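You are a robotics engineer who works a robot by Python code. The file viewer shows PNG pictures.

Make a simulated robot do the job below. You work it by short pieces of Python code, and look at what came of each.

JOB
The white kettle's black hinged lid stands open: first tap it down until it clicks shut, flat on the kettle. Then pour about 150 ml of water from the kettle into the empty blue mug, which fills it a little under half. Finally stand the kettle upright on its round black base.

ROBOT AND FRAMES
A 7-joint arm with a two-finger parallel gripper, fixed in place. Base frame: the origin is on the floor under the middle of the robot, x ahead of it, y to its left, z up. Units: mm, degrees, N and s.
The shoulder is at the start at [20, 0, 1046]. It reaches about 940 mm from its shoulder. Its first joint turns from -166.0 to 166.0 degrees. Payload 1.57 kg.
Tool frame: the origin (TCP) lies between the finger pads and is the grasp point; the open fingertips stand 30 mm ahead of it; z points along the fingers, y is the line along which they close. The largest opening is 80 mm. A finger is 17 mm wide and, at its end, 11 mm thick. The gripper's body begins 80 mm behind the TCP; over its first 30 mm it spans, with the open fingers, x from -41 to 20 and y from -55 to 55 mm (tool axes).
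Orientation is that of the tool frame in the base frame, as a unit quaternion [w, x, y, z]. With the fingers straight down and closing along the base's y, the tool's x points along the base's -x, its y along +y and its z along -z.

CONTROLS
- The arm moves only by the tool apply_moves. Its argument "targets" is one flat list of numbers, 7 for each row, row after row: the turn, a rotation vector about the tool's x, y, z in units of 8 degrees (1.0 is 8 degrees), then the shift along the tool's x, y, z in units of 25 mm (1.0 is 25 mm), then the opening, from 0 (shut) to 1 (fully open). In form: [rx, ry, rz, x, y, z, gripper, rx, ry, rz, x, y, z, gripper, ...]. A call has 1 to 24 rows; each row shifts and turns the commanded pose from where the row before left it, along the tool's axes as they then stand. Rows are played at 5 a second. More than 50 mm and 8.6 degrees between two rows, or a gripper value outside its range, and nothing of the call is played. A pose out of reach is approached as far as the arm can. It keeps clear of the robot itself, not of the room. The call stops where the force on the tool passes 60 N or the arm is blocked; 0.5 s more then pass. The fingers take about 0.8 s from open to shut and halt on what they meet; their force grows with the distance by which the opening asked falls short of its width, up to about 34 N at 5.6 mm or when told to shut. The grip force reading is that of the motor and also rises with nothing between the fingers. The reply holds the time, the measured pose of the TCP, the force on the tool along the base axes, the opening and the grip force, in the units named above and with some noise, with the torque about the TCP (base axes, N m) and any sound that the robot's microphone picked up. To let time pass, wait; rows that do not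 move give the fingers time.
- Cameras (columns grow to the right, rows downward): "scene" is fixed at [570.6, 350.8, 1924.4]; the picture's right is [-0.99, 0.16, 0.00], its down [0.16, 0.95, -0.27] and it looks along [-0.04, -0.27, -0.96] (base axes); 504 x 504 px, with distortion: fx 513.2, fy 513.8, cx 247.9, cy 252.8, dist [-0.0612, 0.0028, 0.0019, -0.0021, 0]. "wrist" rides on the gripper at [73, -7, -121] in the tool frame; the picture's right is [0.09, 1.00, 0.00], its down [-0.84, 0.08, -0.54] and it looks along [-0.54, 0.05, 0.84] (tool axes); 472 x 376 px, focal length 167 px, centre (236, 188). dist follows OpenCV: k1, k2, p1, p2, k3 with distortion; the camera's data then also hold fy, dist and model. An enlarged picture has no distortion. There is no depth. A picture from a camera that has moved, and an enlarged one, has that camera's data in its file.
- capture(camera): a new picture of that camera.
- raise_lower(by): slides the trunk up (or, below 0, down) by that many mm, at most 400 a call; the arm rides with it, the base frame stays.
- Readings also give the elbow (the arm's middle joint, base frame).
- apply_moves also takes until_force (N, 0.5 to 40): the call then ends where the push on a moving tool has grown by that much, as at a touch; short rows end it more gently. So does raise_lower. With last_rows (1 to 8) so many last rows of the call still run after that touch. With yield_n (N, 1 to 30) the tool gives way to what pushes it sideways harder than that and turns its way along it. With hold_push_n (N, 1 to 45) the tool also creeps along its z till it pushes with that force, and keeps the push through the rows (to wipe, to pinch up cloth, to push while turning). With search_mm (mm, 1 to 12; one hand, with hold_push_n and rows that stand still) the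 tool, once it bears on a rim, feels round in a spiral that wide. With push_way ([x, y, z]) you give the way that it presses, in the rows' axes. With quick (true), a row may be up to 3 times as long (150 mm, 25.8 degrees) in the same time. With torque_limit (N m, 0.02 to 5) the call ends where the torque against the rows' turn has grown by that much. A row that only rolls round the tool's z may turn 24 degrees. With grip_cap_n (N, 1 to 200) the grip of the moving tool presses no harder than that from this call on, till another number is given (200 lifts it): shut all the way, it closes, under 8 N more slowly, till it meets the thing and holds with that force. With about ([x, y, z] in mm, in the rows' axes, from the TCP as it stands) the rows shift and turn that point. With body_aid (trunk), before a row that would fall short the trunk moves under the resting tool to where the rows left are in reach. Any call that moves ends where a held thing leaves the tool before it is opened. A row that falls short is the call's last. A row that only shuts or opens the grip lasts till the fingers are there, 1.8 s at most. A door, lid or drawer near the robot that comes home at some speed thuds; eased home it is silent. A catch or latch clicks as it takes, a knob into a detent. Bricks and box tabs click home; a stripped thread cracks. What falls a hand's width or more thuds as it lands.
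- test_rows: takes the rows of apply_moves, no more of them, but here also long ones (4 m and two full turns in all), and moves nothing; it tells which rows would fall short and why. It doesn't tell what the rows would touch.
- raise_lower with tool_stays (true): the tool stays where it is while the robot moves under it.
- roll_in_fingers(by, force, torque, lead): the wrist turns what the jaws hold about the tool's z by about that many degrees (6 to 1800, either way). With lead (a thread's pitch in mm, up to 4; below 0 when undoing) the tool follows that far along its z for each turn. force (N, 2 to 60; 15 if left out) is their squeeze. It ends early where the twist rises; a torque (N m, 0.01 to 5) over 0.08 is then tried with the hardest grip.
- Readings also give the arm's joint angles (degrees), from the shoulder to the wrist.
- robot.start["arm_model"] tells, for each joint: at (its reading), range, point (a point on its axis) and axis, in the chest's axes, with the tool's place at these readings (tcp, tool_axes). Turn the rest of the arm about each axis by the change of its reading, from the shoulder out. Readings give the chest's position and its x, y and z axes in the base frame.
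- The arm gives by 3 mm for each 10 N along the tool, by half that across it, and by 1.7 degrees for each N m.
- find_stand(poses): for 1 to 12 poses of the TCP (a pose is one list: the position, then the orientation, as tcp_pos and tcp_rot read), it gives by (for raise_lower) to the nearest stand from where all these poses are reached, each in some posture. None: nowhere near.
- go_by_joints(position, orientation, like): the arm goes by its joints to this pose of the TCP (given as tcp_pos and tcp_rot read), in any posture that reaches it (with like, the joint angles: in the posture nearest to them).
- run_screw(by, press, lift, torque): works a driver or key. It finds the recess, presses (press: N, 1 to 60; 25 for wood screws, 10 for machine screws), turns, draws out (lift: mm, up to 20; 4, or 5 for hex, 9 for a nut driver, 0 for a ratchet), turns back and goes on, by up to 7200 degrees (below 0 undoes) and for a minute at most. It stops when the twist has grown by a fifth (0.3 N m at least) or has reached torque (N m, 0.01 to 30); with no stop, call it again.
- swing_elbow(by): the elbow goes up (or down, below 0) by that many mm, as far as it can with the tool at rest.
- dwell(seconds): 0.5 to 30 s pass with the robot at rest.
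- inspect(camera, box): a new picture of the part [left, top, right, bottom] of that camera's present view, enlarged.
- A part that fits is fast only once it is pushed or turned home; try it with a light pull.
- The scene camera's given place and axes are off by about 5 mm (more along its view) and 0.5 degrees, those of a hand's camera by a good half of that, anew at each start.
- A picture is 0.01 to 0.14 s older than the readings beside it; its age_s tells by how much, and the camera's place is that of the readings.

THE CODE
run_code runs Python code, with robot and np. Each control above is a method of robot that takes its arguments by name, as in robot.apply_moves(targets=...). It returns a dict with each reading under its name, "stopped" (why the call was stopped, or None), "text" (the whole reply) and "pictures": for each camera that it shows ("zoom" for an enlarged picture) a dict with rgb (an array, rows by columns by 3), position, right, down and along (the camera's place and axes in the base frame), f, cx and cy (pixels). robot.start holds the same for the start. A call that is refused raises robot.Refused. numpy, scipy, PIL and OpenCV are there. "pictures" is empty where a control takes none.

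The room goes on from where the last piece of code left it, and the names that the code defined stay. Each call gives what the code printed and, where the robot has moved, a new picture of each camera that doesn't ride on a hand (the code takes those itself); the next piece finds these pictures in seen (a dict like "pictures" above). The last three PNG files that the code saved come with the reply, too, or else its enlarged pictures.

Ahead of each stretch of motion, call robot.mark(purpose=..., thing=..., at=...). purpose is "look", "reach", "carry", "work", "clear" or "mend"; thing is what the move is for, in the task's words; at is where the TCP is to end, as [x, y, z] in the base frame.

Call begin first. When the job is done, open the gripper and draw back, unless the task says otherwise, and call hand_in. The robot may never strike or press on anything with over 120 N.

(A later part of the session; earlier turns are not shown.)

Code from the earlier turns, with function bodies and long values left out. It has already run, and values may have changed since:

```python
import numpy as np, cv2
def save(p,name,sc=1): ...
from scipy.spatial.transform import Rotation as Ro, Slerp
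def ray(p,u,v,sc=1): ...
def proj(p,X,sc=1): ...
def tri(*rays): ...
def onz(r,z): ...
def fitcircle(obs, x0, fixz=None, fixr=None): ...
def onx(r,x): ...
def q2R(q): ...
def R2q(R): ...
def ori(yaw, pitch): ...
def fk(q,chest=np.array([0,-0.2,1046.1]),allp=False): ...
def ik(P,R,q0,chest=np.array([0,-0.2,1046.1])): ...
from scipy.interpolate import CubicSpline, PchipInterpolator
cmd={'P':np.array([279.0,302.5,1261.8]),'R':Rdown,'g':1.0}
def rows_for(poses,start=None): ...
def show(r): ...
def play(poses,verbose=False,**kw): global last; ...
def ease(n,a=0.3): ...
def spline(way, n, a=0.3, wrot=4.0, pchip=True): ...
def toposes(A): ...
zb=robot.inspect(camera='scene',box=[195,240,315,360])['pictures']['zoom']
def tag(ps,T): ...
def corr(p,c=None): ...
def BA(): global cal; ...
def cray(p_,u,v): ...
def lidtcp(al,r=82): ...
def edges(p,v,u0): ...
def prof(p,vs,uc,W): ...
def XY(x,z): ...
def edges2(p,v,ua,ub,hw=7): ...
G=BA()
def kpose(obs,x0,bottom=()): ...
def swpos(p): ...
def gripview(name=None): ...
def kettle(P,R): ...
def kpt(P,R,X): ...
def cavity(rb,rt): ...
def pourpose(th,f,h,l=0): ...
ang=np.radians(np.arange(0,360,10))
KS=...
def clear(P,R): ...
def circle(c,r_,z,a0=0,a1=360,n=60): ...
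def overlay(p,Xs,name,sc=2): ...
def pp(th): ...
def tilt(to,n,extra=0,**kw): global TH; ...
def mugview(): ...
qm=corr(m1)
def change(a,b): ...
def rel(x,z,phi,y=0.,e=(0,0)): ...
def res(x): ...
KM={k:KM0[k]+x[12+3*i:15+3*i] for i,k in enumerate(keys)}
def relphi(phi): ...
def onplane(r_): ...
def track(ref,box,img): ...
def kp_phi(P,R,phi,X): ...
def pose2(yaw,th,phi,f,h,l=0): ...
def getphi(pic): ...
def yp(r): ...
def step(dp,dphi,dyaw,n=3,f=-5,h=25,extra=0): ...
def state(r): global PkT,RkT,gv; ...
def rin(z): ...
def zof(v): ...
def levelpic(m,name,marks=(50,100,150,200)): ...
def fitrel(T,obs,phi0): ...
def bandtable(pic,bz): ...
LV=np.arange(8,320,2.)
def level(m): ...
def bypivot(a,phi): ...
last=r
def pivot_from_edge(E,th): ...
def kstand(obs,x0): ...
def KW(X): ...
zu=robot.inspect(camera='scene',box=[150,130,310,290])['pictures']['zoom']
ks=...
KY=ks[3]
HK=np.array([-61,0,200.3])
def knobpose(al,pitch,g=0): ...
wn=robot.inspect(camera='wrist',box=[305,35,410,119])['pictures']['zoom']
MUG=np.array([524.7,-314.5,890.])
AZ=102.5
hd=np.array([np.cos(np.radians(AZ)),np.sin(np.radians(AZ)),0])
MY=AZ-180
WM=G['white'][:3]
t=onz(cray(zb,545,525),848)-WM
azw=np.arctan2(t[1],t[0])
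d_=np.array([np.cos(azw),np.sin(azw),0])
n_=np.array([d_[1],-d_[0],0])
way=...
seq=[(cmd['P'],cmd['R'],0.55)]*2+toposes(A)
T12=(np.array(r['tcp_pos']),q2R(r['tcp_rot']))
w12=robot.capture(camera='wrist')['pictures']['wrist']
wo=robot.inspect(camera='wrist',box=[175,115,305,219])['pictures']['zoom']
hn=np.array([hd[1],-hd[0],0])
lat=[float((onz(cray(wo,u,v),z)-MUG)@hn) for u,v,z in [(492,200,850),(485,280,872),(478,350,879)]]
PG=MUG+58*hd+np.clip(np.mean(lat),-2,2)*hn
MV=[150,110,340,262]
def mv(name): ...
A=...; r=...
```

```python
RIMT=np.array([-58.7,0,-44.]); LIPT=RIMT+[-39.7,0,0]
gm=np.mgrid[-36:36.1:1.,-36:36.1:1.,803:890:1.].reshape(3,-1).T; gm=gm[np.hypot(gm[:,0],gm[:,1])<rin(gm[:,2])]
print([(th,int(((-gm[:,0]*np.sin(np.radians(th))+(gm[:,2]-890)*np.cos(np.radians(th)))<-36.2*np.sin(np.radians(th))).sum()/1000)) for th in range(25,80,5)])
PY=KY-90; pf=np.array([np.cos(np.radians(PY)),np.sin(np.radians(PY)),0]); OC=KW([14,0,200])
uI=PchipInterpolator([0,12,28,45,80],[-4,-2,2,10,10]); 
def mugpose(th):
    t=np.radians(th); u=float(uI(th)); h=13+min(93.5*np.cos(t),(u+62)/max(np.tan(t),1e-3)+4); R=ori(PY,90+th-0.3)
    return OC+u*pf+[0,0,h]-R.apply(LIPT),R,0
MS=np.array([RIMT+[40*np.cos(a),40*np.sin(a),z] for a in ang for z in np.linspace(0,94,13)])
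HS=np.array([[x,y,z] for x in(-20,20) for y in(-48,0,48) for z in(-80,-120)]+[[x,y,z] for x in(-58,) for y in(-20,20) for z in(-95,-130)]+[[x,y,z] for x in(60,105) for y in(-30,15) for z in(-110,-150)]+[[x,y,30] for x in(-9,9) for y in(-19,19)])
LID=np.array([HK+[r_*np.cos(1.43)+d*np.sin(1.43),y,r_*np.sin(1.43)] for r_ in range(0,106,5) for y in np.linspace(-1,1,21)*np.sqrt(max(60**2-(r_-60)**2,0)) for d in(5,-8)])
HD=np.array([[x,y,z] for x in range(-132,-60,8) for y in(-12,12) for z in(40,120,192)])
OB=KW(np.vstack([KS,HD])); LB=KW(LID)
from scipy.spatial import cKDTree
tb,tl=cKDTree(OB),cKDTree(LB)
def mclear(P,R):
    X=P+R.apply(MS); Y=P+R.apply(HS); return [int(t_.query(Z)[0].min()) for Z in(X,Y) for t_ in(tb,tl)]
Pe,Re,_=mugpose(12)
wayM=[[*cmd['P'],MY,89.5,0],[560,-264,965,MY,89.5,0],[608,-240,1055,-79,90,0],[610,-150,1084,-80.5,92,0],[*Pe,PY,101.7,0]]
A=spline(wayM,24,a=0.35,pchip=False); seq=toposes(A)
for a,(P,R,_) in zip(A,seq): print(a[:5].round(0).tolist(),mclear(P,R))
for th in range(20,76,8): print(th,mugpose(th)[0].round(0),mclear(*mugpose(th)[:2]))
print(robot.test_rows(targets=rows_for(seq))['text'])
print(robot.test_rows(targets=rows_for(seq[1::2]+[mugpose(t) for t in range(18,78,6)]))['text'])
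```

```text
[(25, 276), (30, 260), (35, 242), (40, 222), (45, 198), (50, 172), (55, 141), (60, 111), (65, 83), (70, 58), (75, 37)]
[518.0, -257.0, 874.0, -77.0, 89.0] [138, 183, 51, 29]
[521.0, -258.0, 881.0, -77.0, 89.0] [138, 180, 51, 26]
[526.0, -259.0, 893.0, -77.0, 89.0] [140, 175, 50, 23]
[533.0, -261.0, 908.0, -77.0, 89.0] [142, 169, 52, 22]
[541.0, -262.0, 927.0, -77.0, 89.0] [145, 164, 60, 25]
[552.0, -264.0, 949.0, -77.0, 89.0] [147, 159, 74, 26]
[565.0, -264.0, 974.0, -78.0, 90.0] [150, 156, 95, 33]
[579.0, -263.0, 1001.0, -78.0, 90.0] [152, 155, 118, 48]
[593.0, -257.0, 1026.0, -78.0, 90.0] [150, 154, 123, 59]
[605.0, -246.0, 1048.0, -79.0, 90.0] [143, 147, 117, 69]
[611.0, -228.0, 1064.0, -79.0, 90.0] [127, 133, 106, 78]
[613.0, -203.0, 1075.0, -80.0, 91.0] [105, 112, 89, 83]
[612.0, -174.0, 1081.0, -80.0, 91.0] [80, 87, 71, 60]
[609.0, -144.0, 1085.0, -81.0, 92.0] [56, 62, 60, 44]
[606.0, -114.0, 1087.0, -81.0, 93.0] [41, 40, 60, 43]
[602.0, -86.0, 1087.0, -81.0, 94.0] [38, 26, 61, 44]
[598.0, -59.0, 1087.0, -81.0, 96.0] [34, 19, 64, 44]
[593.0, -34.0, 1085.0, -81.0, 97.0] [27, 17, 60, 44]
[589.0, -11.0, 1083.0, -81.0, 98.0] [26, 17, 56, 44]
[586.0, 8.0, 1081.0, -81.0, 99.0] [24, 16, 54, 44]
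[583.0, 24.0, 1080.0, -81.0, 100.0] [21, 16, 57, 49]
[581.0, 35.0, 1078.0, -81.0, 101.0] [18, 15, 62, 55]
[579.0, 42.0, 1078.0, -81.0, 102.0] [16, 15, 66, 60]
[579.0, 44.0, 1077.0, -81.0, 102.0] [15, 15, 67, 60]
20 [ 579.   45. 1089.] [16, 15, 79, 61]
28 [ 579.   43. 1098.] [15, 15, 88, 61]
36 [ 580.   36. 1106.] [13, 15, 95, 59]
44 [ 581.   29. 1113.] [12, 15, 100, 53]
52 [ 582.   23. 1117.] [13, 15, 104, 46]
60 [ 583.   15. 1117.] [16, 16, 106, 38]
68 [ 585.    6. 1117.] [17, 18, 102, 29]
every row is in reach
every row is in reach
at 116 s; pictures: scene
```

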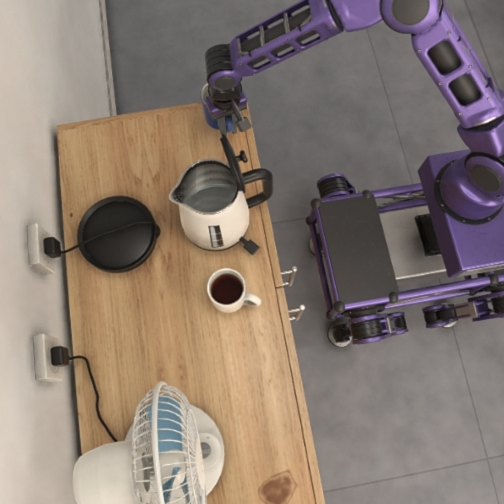

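```python
wayM[1]=[578,-266,960,MY,89.5,0]; wayM[2]=[614,-240,1055,-79,90,0]
A=spline(wayM,24,a=0.35,pchip=False); seq=toposes(A); print(np.min([mclear(P,R) for P,R,_ in seq],0))
robot.mark(purpose='mend',thing="carry the blue mug over the open kettle",at=[float(v) for v in Pe.round(0)])
r=play(seq,verbose=True)
mg2=mv('mg1.png')
zw=robot.inspect(camera='scene',box=[130,100,330,300])['pictures']['zoom']
T=mg2['T']; overlay(zw,[(T[0]+T[1].apply(MS[::13]),(255,0,0)),(T[0]+T[1].apply(MS[12::13]),(0,255,0)),(KW(circle([0,0],56,199)),(255,255,0))],'zt9.png')
w13=robot.capture(camera='wrist')['pictures']['wrist']; save(w13,'w10.png',2)
```

```text
[15 15 47 22]
clock: 121.2
tcp_pos: [580.2, 44.4, 1076.5]
tcp_rot: [-0.079, 0.647, 0.756, 0.066]
contact_force: [0.3, 0.5, -5.1]
moment: [0.28, 0.01, -0.03]
grip_width: 14.3
gripper_force: 33.7
joint angles: [28.9, 38.9, 50.2, 71.0, -17.2, 81.0, 97.5]
elbow: [245.8, -96.3, 1310.0]
joints allow a turn about the tool's z of: [90.0, -290.0]
trunk travel left (down, up): [-61.0, 54.0]
chest position: [1.2, 0.2, 1044.7]
chest axes: [[1.0, 0.0, -0.0004], [0.0, 1.0, 0.0001], [0.0004, -0.0001, 1.0]]
t 121.2 P [580.2, 44.4, 1076.5] yaw -81.1 pitch 101.8 roll -0.1 F [0.3, 0.5, -5.1] M [0.28, 0.01, -0.03] w 14.3 33.7 q [28.9, 38.9, 50.2, 71.0, -17.2, 81.0, 97.5] stop None
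at 122 s; pictures: scene, mg1.png, zt9.png, w10.png
```

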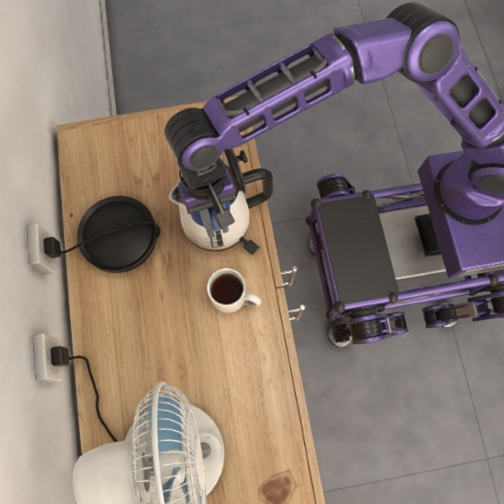

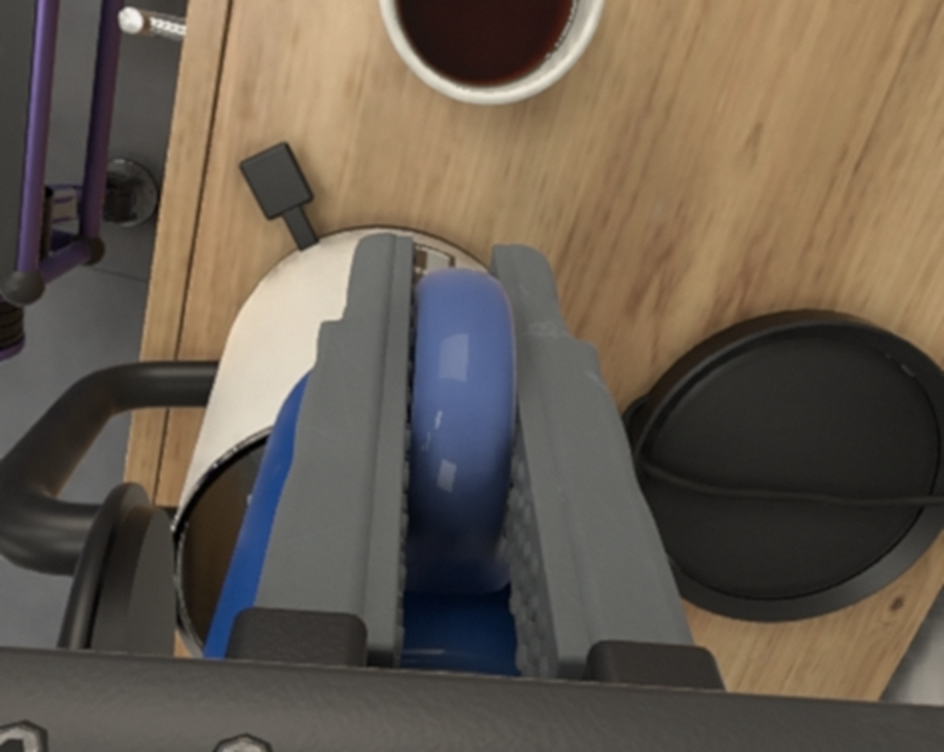

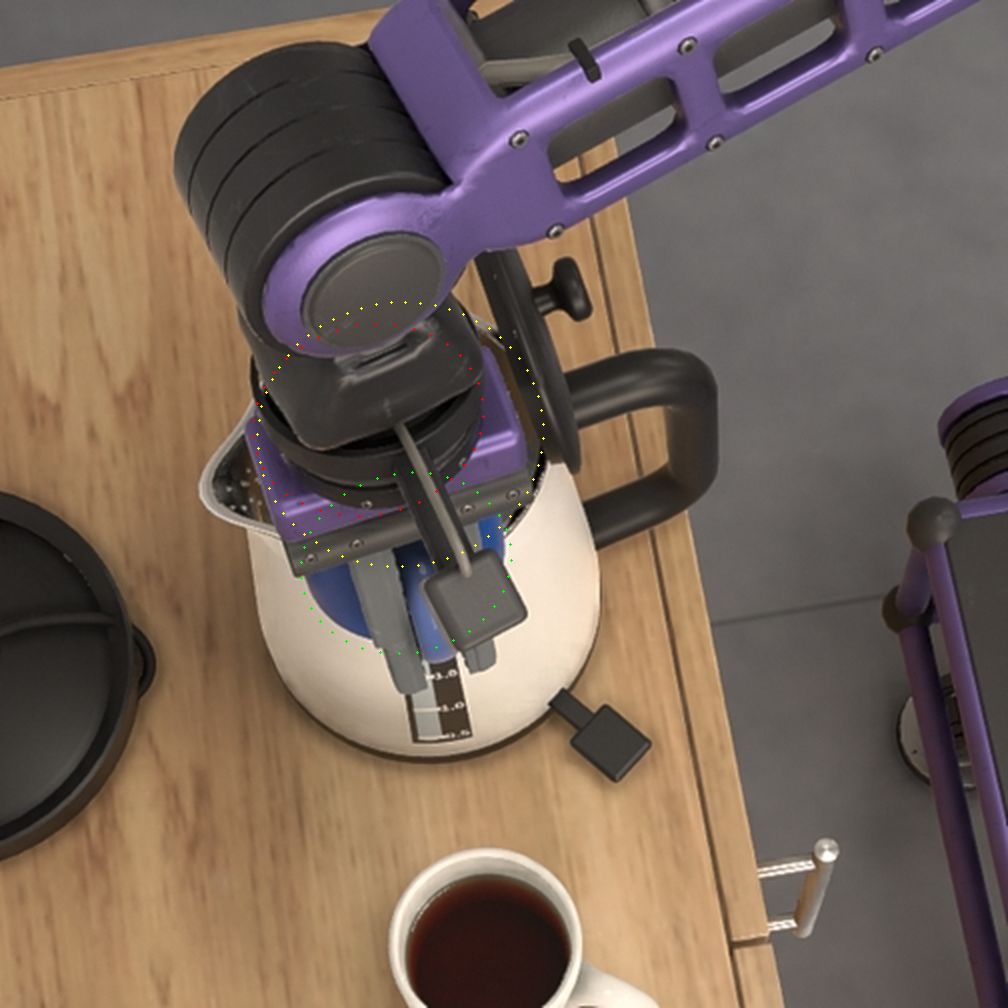

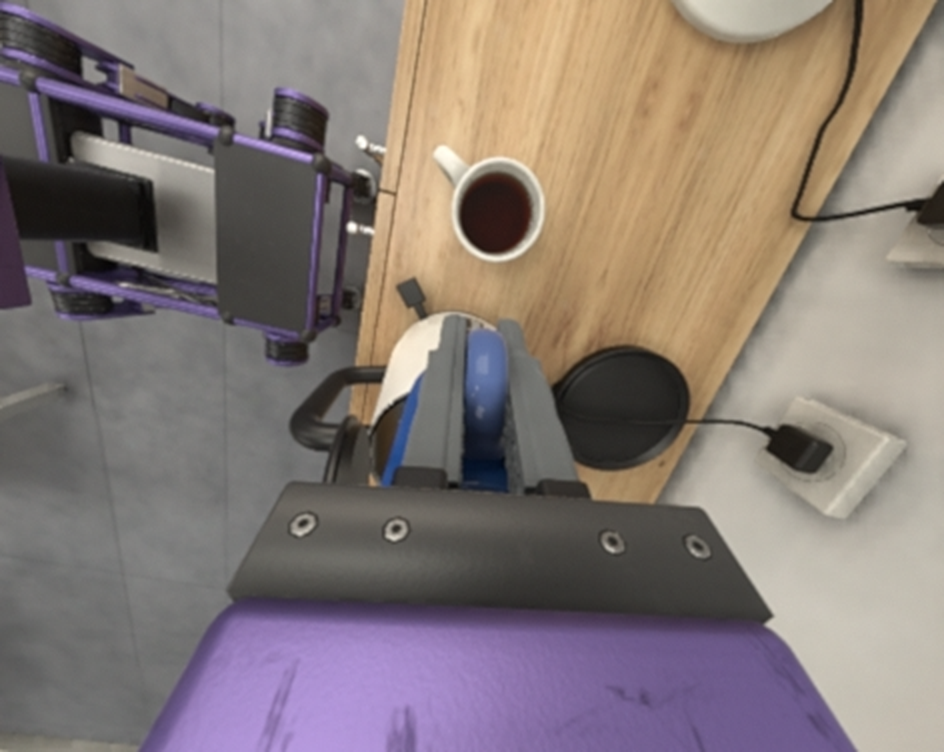

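```python
wbase=robot.inspect(camera='wrist',box=[262,165,362,245])['pictures']['zoom']; tag([wbase],mg2['T'])
uI=PchipInterpolator([0,12,28,45,70],[-4,-2,0,5,12])
prof=PchipInterpolator([0,1,3,6,10,15,20,23,24],[12,13.2,18.5,28,41,53,63,68,68.7])
seq=[mugpose(float(prof(k))) for k in range(1,25)]; print(np.min([mclear(P,R) for P,R,_ in seq],0))
robot.mark(purpose='mend',thing="pour the excess water from the blue mug back into the kettle",at=[float(v) for v in seq[-1][0].round(0)])
r=play(seq,verbose=True)
ths=68.7+(20-68.7)*ease(11)
r=play([mugpose(68.7)]*4+[mugpose(t) for t in ths],verbose=True)
r=robot.dwell(seconds=1.5); last=r; print(r['mean force'])
mg3=mv('mg1.png')
zw=robot.inspect(camera='scene',box=[130,100,330,300])['pictures']['zoom']; save(zw,'zt9.png',2); save(wbase,'wbase.png',2)
```

```text
[12 15 69 28]
clock: 127.3
tcp_pos: [586.1, 3.9, 1118.0]
tcp_rot: [-0.427, 0.54, 0.628, 0.363]
contact_force: [0.7, 0.9, -4.1]
moment: [0.05, 0.03, 0.0]
grip_width: 14.3
gripper_force: 34.0
joint angles: [46.3, 61.1, 65.0, 60.2, 15.2, 91.1, 84.9]
elbow: [268.0, -212.6, 1208.3]
joints allow a turn about the tool's z of: [100.0, -290.0]
trunk travel left (down, up): [-61.0, 54.0]
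chest position: [0.1, 0.4, 1047.5]
chest axes: [[1.0, 0.0, -0.0003], [0.0, 1.0, 0.0], [0.0003, 0.0, 1.0]]
t 127.3 P [586.1, 3.9, 1118.0] yaw -81.2 pitch 158.2 roll -0.3 F [0.7, 0.9, -4.1] M [0.05, 0.03, 0.0] w 14.3 34.0 q [46.3, 61.1, 65.0, 60.2, 15.2, 91.1, 84.9] stop None
clock: 130.7
tcp_pos: [580.2, 46.0, 1088.8]
tcp_rot: [-0.132, 0.64, 0.749, 0.109]
contact_force: [-0.4, 0.3, -3.6]
moment: [0.17, -0.02, 0.03]
grip_width: 14.3
gripper_force: 33.9
joint angles: [31.4, 40.6, 51.6, 68.5, -11.1, 82.6, 94.6]
elbow: [246.0, -108.9, 1304.8]
joints allow a turn about the tool's z of: [90.0, -290.0]
trunk travel left (down, up): [-61.0, 54.0]
chest position: [-1.3, 0.1, 1045.0]
chest axes: [[1.0, 0.0, -0.0002], [0.0, 1.0, -0.0001], [0.0002, 0.0001, 1.0]]
t 130.7 P [580.2, 46.0, 1088.8] yaw -81.0 pitch 109.7 roll -0.3 F [-0.4, 0.3, -3.6] M [0.17, -0.02, 0.03] w 14.3 33.9 q [31.4, 40.6, 51.6, 68.5, -11.1, 82.6, 94.6] stop None
[0.03, 0.13, -3.64]
at 132 s; pictures: scene, mg1.png, zt9.png, wbase.png
```

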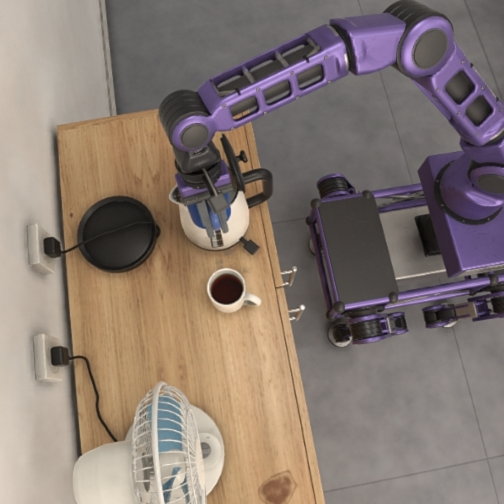

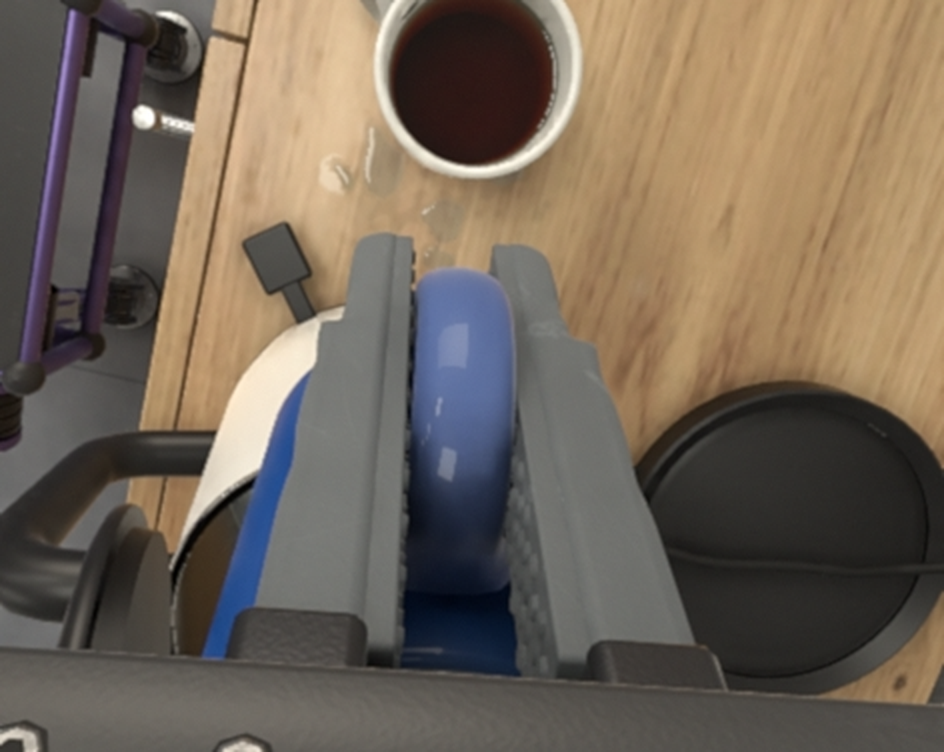

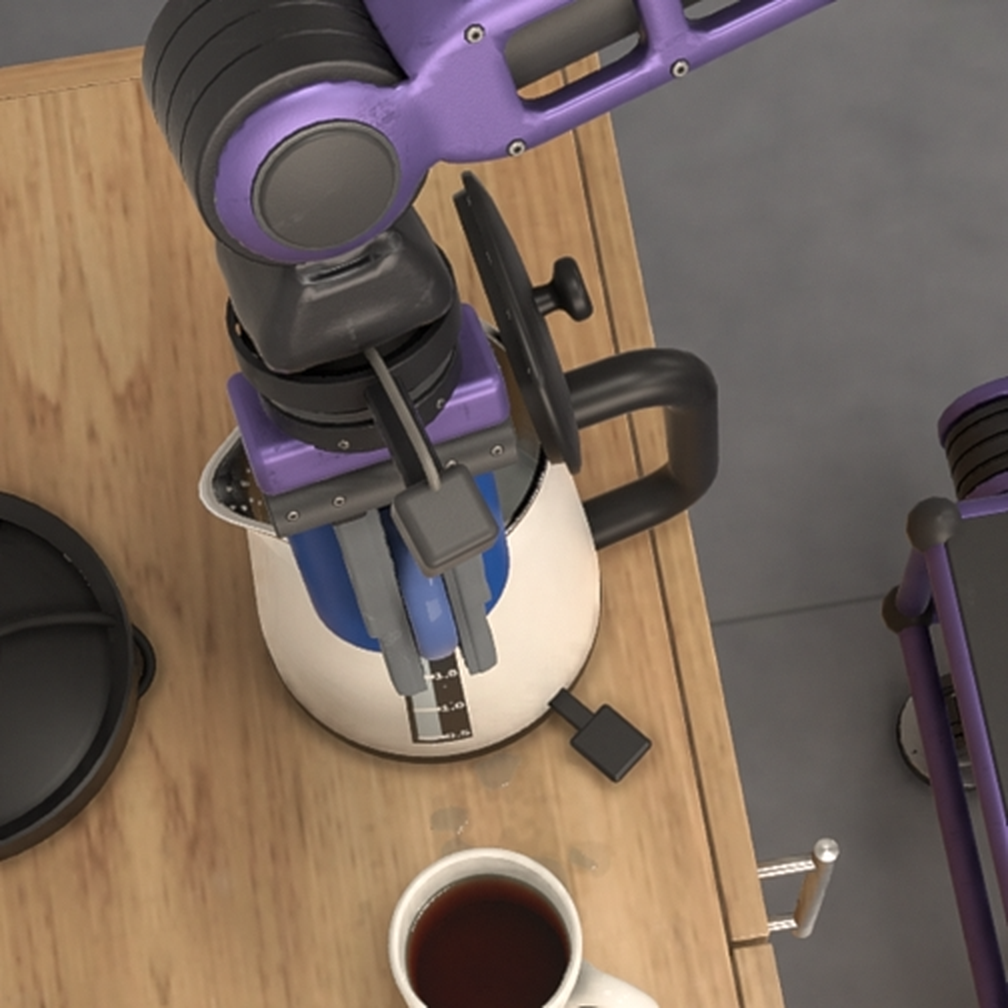

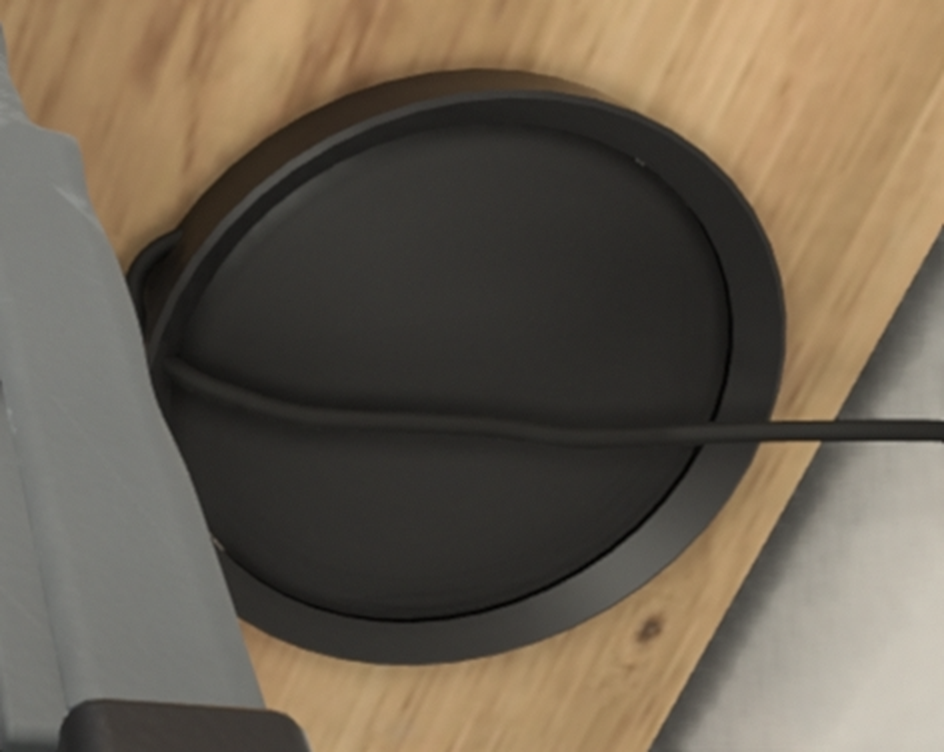

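```python
wdr=robot.inspect(camera='wrist',box=[195,115,275,179])['pictures']['zoom']; tag([wdr],mg3['T']); save(wdr,'wdr.png',2)
PS=np.array([513.1,-256.9,846.])-[1.0,0,1.0]
way=[[*cmd['P'],PY,109.7,0],[610,-150,1086,-80.5,94,0],[612,-240,1055,-79,90.5,0],[574,-266,960,MY,90,0],[522,-259,888,MY,89.8,0],[*(PS+[0,0,7]),MY,89.8,0]]
A=spline(way,24,a=0.3,pchip=True); seq=toposes(A); print(np.min([mclear(P,R) for P,R,_ in seq],0))
robot.mark(purpose='mend',thing="set the blue mug back where it stood",at=[float(v) for v in PS.round(0)])
r=play(seq)
r=play([(PS+[0,0,7-k*1.5],ori(MY,90),0) for k in range(1,9)],until_force=4,verbose=True)
mg4=mv('mg1.png')
```

```text
[16 15 52 23]
t 137.6 P [511.3, -257.5, 851.9] yaw -77.7 pitch 89.8 roll -0.1 F [0.0, 0.6, -4.1] M [0.18, 0.03, 0.03] w 14.3 34.1 q [52.8, 49.3, 38.1, 89.3, -35.6, 54.0, 74.8] stop None
clock: 139.6
tcp_pos: [511.0, -256.9, 846.0]
tcp_rot: [0.002, 0.628, 0.778, -0.003]
contact_force: [-0.8, -0.2, -1.4]
moment: [0.05, 0.01, -0.02]
grip_width: 14.3
gripper_force: 34.3
joint angles: [52.4, 49.5, 37.4, 89.7, -35.9, 53.0, 75.2]
elbow: [216.5, -218.0, 1257.5]
joints allow a turn about the tool's z of: [160.0, -260.0]
trunk travel left (down, up): [-61.0, 54.0]
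chest position: [0.6, 0.3, 1047.3]
chest axes: [[1.0, 0.0, -0.0001], [0.0, 1.0, 0.0001], [0.0001, -0.0001, 1.0]]
stopped in row 7: the force on the tool changed by as much as was asked; the commanded pose now lies on the row's line, as far along as the tool got
t 139.6 P [511.0, -256.9, 846.0] yaw -77.8 pitch 89.6 roll -0.1 F [-0.8, -0.2, -1.4] M [0.05, 0.01, -0.02] w 14.3 34.3 q [52.4, 49.5, 37.4, 89.7, -35.9, 53.0, 75.2] stop stopped in row 7: the force on the tool changed by as much as was asked; the commanded pose now lies on the row's line, as far along as the tool got
at 140 s; pictures: scene, wdr.png, mg1.png
```

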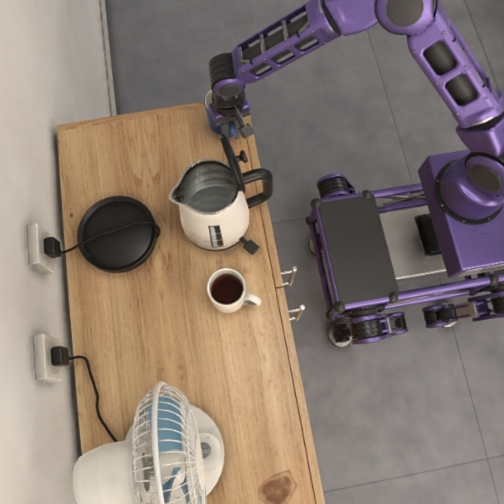

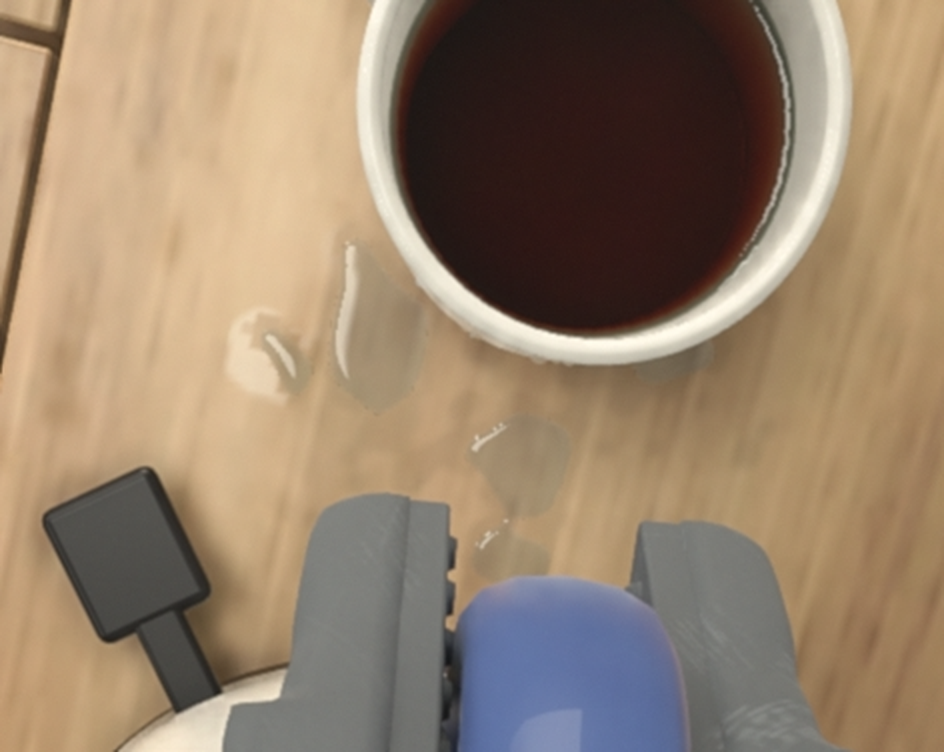

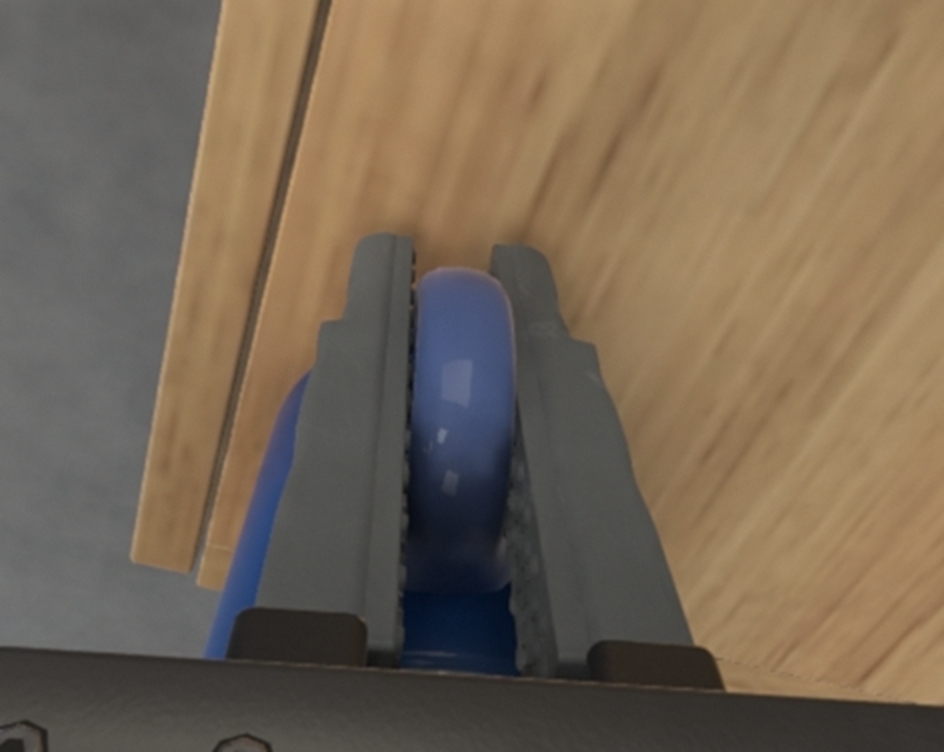

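```python
P=cmd['P'].copy(); R0=cmd['R']
way=[[*P,MY,90,0.45],[P[0]-1,P[1],930,MY,90,0.45],[482,-228,1035,-52,82,0.5],[*KW([-135,-45,306]),-8,62,0.58],[*KW([-118,0,312]),KY,55,0.58]]
A=spline(way,21,a=0.25,pchip=True); seq=[(P,R0,0.45)]*2+toposes(A); print([mclear(P_,R_)[2:] for P_,R_,_ in seq])
rw=np.array(rows_for(seq)).reshape(-1,7); print(np.linalg.norm(rw[:,:3],axis=1).max()*8, robot.test_rows(targets=rows_for(seq))['text'])
robot.mark(purpose='mend',thing="the kettle's lid, to tap it shut again",at=[float(v) for v in A[-1,:3].round(0)])
r=play(seq)
T14=(np.array(r['tcp_pos']),q2R(r['tcp_rot']))
w14=robot.capture(camera='wrist')['pictures']['wrist']; save(w14,'w10.png',2); tag([w14],T14)
zx=robot.inspect(camera='scene',box=[130,80,350,300])['pictures']['zoom']; save(zx,'zt9.png',2)
m5=mugview(); overlay(m5,[(circle(MUG,39.8,890),(255,0,0))],'m0.png'); print(level(m5))
```

```text
[[52, 42], [52, 42], [54, 41], [56, 35], [58, 33], [66, 34], [83, 35], [104, 48], [117, 68], [117, 66], [114, 65], [111, 68], [108, 74], [100, 69], [93, 59], [88, 53], [85, 51], [84, 51], [85, 49], [88, 45], [89, 41], [90, 38], [90, 37]]
7.319250158174547 every row is in reach
t 145.4 P [465.4, -83.5, 1109.3] yaw 9.2 pitch 55.2 roll 0.2 F [0.2, -0.1, -0.5] M [-0.01, 0.01, -0.01] w 46.0 0.0 q [92.7, -15.2, 65.1, 120.2, 48.6, 45.7, -62.8] stop None
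(78, 0.089)
at 145 s; pictures: scene, w10.png, zt9.png, m0.png
```

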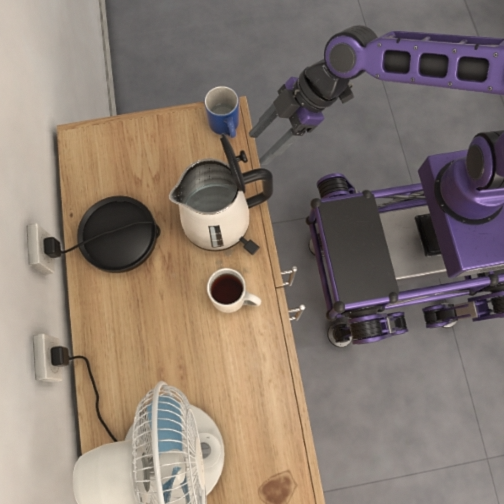

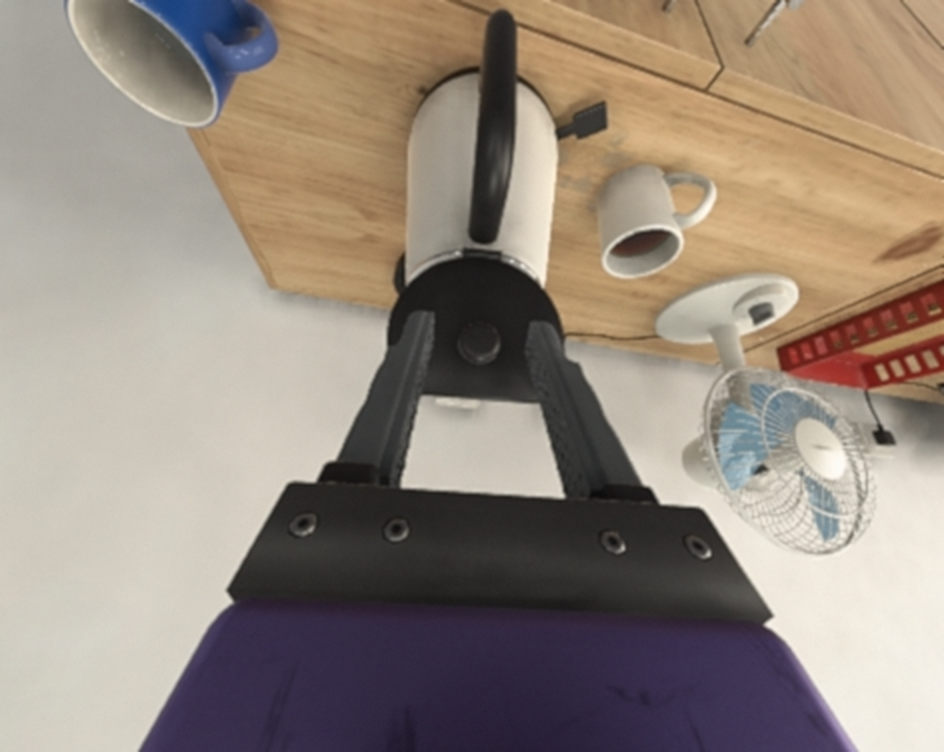

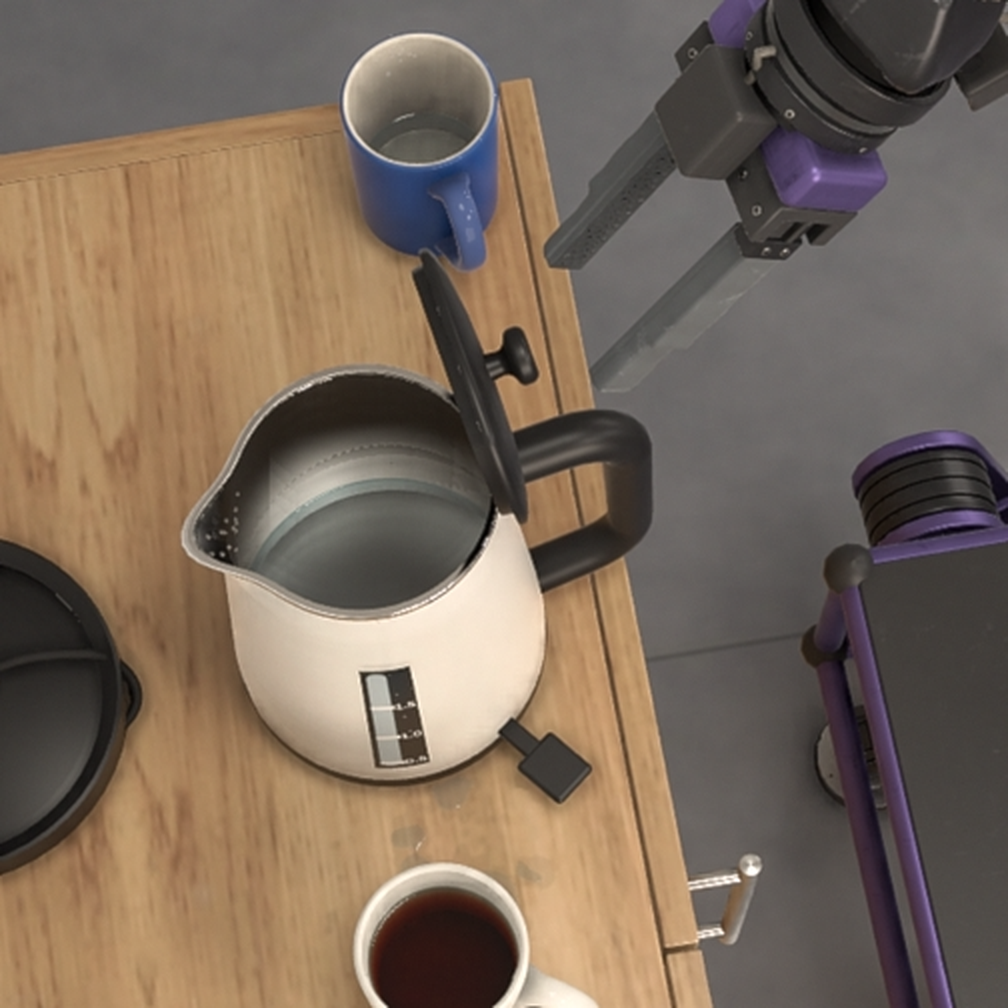

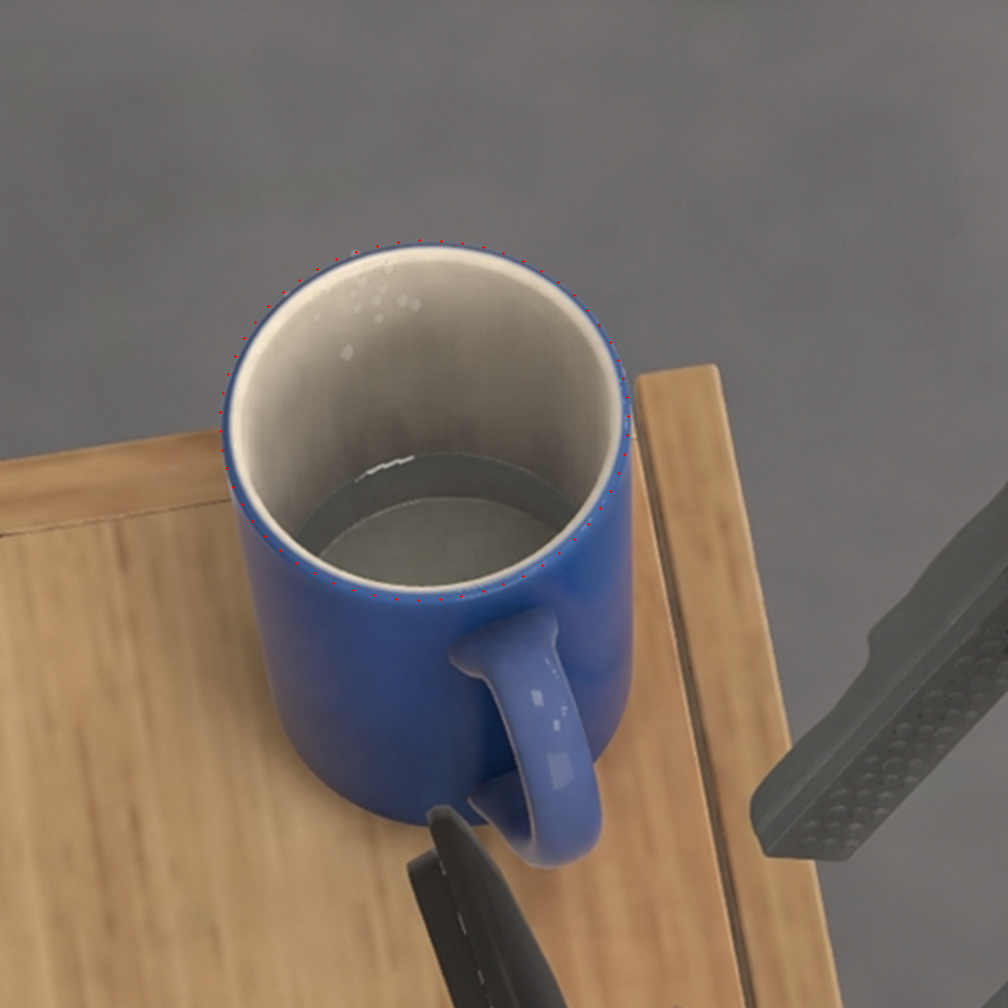

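```python
RK=Ro.from_euler('z',KY,degrees=True)
def onk(r_):
    o,d=r_; o=RK.inv().apply(o-ks[:3]); d=RK.inv().apply(d); return (o-d*o[1]/d[1])[[0,2]].round(0).tolist()
print([onk(cray(zu,u,v)) for u,v in [(575,310),(660,283),(700,275),(735,300),(737,345),(737,390),(712,428),(660,445),(612,465)]])
def lidtcp2(al,pitch,r=82):
    a=np.radians(al); n=6+8.5*abs(np.sin(a-np.radians(90-pitch)))
    return KW(HK+r*np.array([np.cos(a),0,np.sin(a)])+n*np.array([-np.sin(a),0,np.cos(a)]))-ori(KY,pitch).apply([0,0,30])
way=[[*cmd['P'],KY,55,0.58]]+[[*lidtcp2(a,p_),KY,p_,0.58] for a,p_ in zip((85,72,60,48,36,24,12,5),np.linspace(56,62,8))]
A=spline(way,14,a=0.25,pchip=False)
robot.mark(purpose='work',thing="tap the kettle's lid down until it clicks shut",at=[float(v) for v in lidtcp2(0,62).round(0)])
r=play(toposes(A),verbose=True)
Pa=cmd['P'].copy(); Pb=lidtcp2(0,62)+[0,0,-5]
r=play([(Pa+(Pb-Pa)*k/5,ori(KY,62),0.58) for k in range(1,6)],until_force=6,verbose=True)
w15=robot.capture(camera='wrist')['pictures']['wrist']; save(w15,'w10.png',2)
zy=robot.inspect(camera='scene',box=[150,130,310,290])['pictures']['zoom']; save(zy,'zt9.png',2)
```

```text
[[-66.0, 180.0], [-95.0, 180.0], [-109.0, 177.0], [-121.0, 148.0], [-123.0, 110.0], [-125.0, 69.0], [-116.0, 41.0], [-96.0, 40.0], [-77.0, 36.0]]
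clock: 148.6
tcp_pos: [588.5, -64.1, 1038.9]
tcp_rot: [0.241, -0.08, 0.967, 0.024]
contact_force: [1.0, -0.2, 0.0]
moment: [0.0, 0.03, 0.01]
grip_width: 46.0
gripper_force: 0.1
joint angles: [142.9, -31.3, 116.8, 100.7, 56.3, 49.6, -58.4]
elbow: [200.4, 95.4, 1342.3]
joints allow a turn about the tool's z of: [240.0, -120.0]
trunk travel left (down, up): [-61.0, 54.0]
chest position: [0.5, 0.4, 1047.1]
chest axes: [[1.0, 0.0, -0.0001], [0.0, 1.0, 0.0], [0.0001, 0.0, 1.0]]
heard: click
t 148.6 P [588.5, -64.1, 1038.9] yaw 9.6 pitch 62.0 roll 0.5 F [1.0, -0.2, 0.0] M [0.0, 0.03, 0.01] w 46.0 0.1 q [142.9, -31.3, 116.8, 100.7, 56.3, 49.6, -58.4] stop None
clock: 150.1
tcp_pos: [588.7, -63.3, 1035.0]
tcp_rot: [0.241, -0.08, 0.967, 0.024]
contact_force: [0.6, 0.5, 1.6]
moment: [-0.01, -0.02, -0.01]
grip_width: 46.0
gripper_force: 0.0
joint angles: [143.1, -31.7, 117.1, 100.8, 56.9, 49.3, -58.8]
elbow: [201.3, 95.8, 1344.7]
joints allow a turn about the tool's z of: [240.0, -120.0]
trunk travel left (down, up): [-61.0, 54.0]
chest position: [0.5, 0.4, 1047.0]
chest axes: [[1.0, 0.0, 0.0], [0.0, 1.0, 0.0], [0.0, 0.0, 1.0]]
stopped in row 5: the force on the tool changed by as much as was asked; the commanded pose now lies on the row's line, as far along as the tool got
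t 150.1 P [588.7, -63.3, 1035.0] yaw 9.6 pitch 62.0 roll 0.5 F [0.6, 0.5, 1.6] M [-0.01, -0.02, -0.01] w 46.0 0.0 q [143.1, -31.7, 117.1, 100.8, 56.9, 49.3, -58.8] stop stopped in row 5: the force on the tool changed by as much as was asked; the commanded pose now lies on the row's line, as far along as the tool got
at 150 s; pictures: scene, w10.png, zt9.png
```

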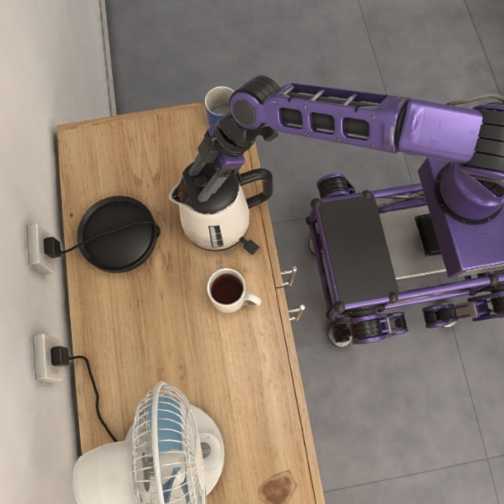

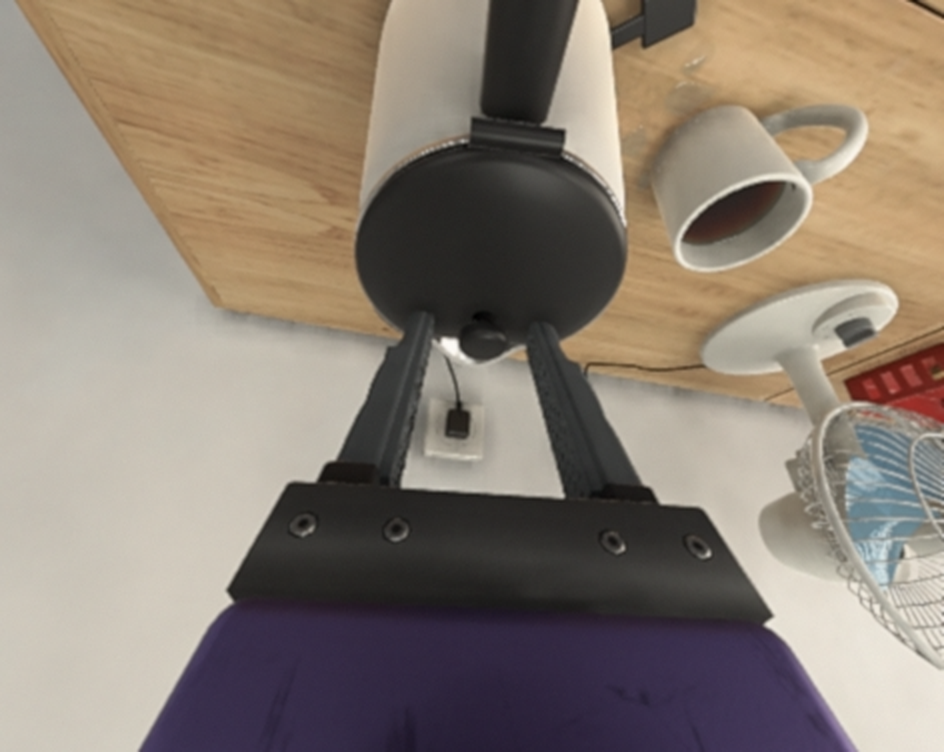

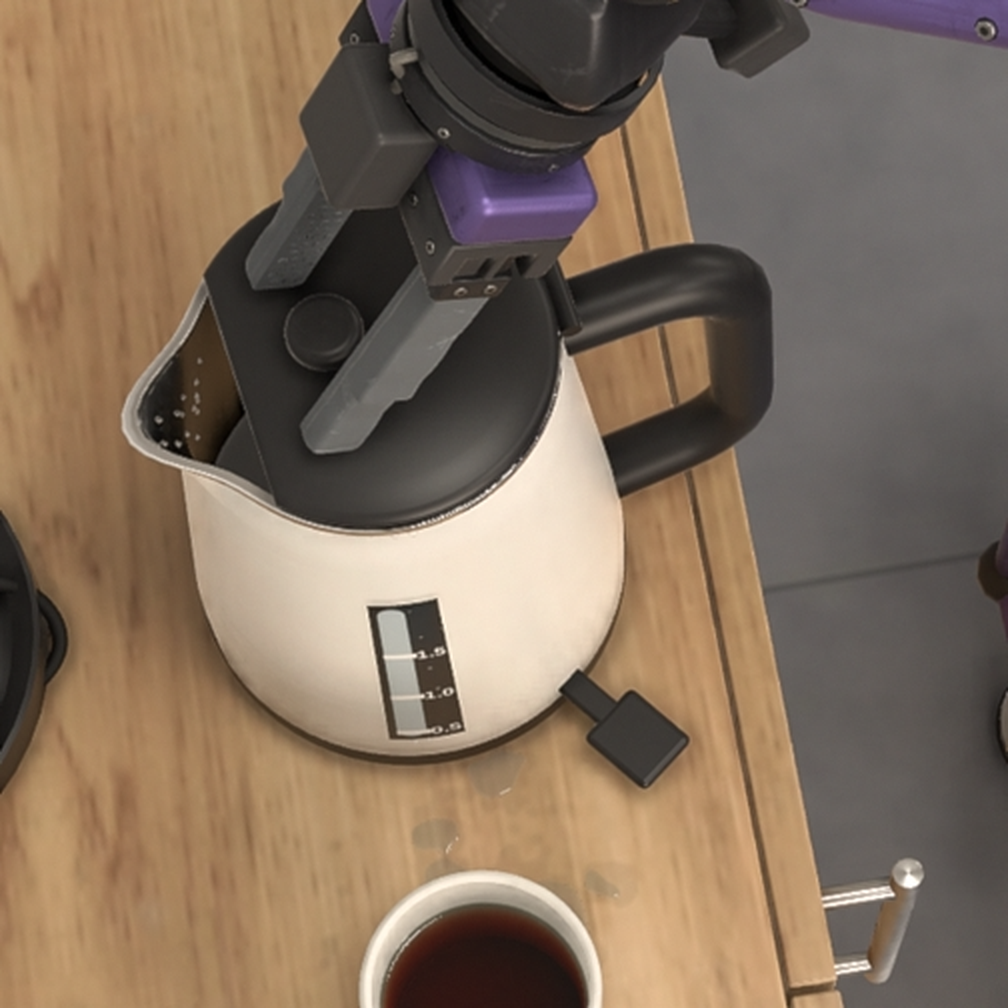

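```python
ks,e=kstand([('knob',zy,324,332),('hR',zy,570,329),('sw',zy,638,737),('lidL',zy,204,276),('lidR',zy,276,505),('spout',zy,122,421)],ks); print(ks,e); KY=ks[3]
print(fitcircle([cray(m5,u,v) for u,v in [(430,243),(222,425),(631,415),(325,268),(540,271)]],[524,-314,890,40],fixz=890,fixr=39.8))
MUG=np.array([523.8,-313.8,890.]); LT=np.array([proj(qm,circle(MUG,rin(zof(v)),zof(v),-135,-45,31)) for v in LV]); print(level(m5))
PHI=47.; GK=np.array([-99.8,0,58.])
RkT=ori(0,PHI).inv(); PkT=-RkT.apply(GK)
cmd['R']=ori(9.4,62)
way=[[*cmd['P'],9.4,62,0.58],[*KW([-12,0,256]),KY,62,0.6],[*KW([-70,0,254]),KY,60,0.66],[*KW([-108,0,220]),KY,56,0.7],[*KW([-120,0,150]),KY,50,0.7],[*KW([-116,0,80]),KY,PHI,0.62]]
A=spline(way,15,pchip=False); seqA=toposes(A); print(robot.test_rows(targets=rows_for(seqA))['text'])
def byk(o,yaw,th):
    R=ori(yaw,th+PHI); return np.array(o)-R.apply(PkT),R,0
def pose3(yaw,th,f,h,l=0):
    R=ori(yaw,th+PHI); a=np.radians(yaw)
    return MUG+f*np.array([np.cos(a),np.sin(a),0])+l*np.array([-np.sin(a),np.cos(a),0])+[0,0,h]-R.apply(PkT+RkT.apply(KM['spout'])),R,0
BASE=np.array([809.7,-62.9,810.])
long=seqA[2::3]+[byk(ks[:3],KY,0),byk(ks[:3]+[-15,-5,60],KY,2),byk([440,-220,890],18,20),pose3(25,45,-35,60),pose3(25,60,-15,32),pose3(25,70,-8,24),pose3(25,80,-8,24),pose3(25,50,-40,70),byk([440,-200,890],18,20),byk([650,-90,880],15,3),byk(BASE+[0,0,40],15,0),byk(BASE,15,0)]
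print(robot.test_rows(targets=rows_for(long))['text'])
for P,R,_ in long: print(P.round(0))
```

```text
[581.88798553 -63.15934469 796.40428418   8.67654845] 1.4
(array([ 524.3, -313.8,  890. ,   39.8]), np.float64(0.04))
(81, 0.089)
every row is in reach
would fall short: row 9, 10, 11, 12, 13, 14 (row 9: joint 1 at its end (1 is at the shoulder); short by 163.0 mm and 21.0 degrees; another posture of the arm reaches the last pose; with body_aid the robot looks for a place from which the rows are in reach)
[ 562.  -66. 1056.]
[ 494.  -77. 1039.]
[464. -81. 980.]
[465. -81. 910.]
[467. -81. 876.]
[483. -78. 854.]
[470. -83. 918.]
[ 370. -243.  979.]
[ 285. -424.  978.]
[ 317. -410. 1009.]
[ 340. -399. 1036.]
[ 362. -389. 1068.]
[ 284. -425. 1008.]
[ 370. -223.  979.]
[ 557. -115.  943.]
[713. -89. 908.]
[713. -89. 868.]
at 150 s; pictures: scene
```

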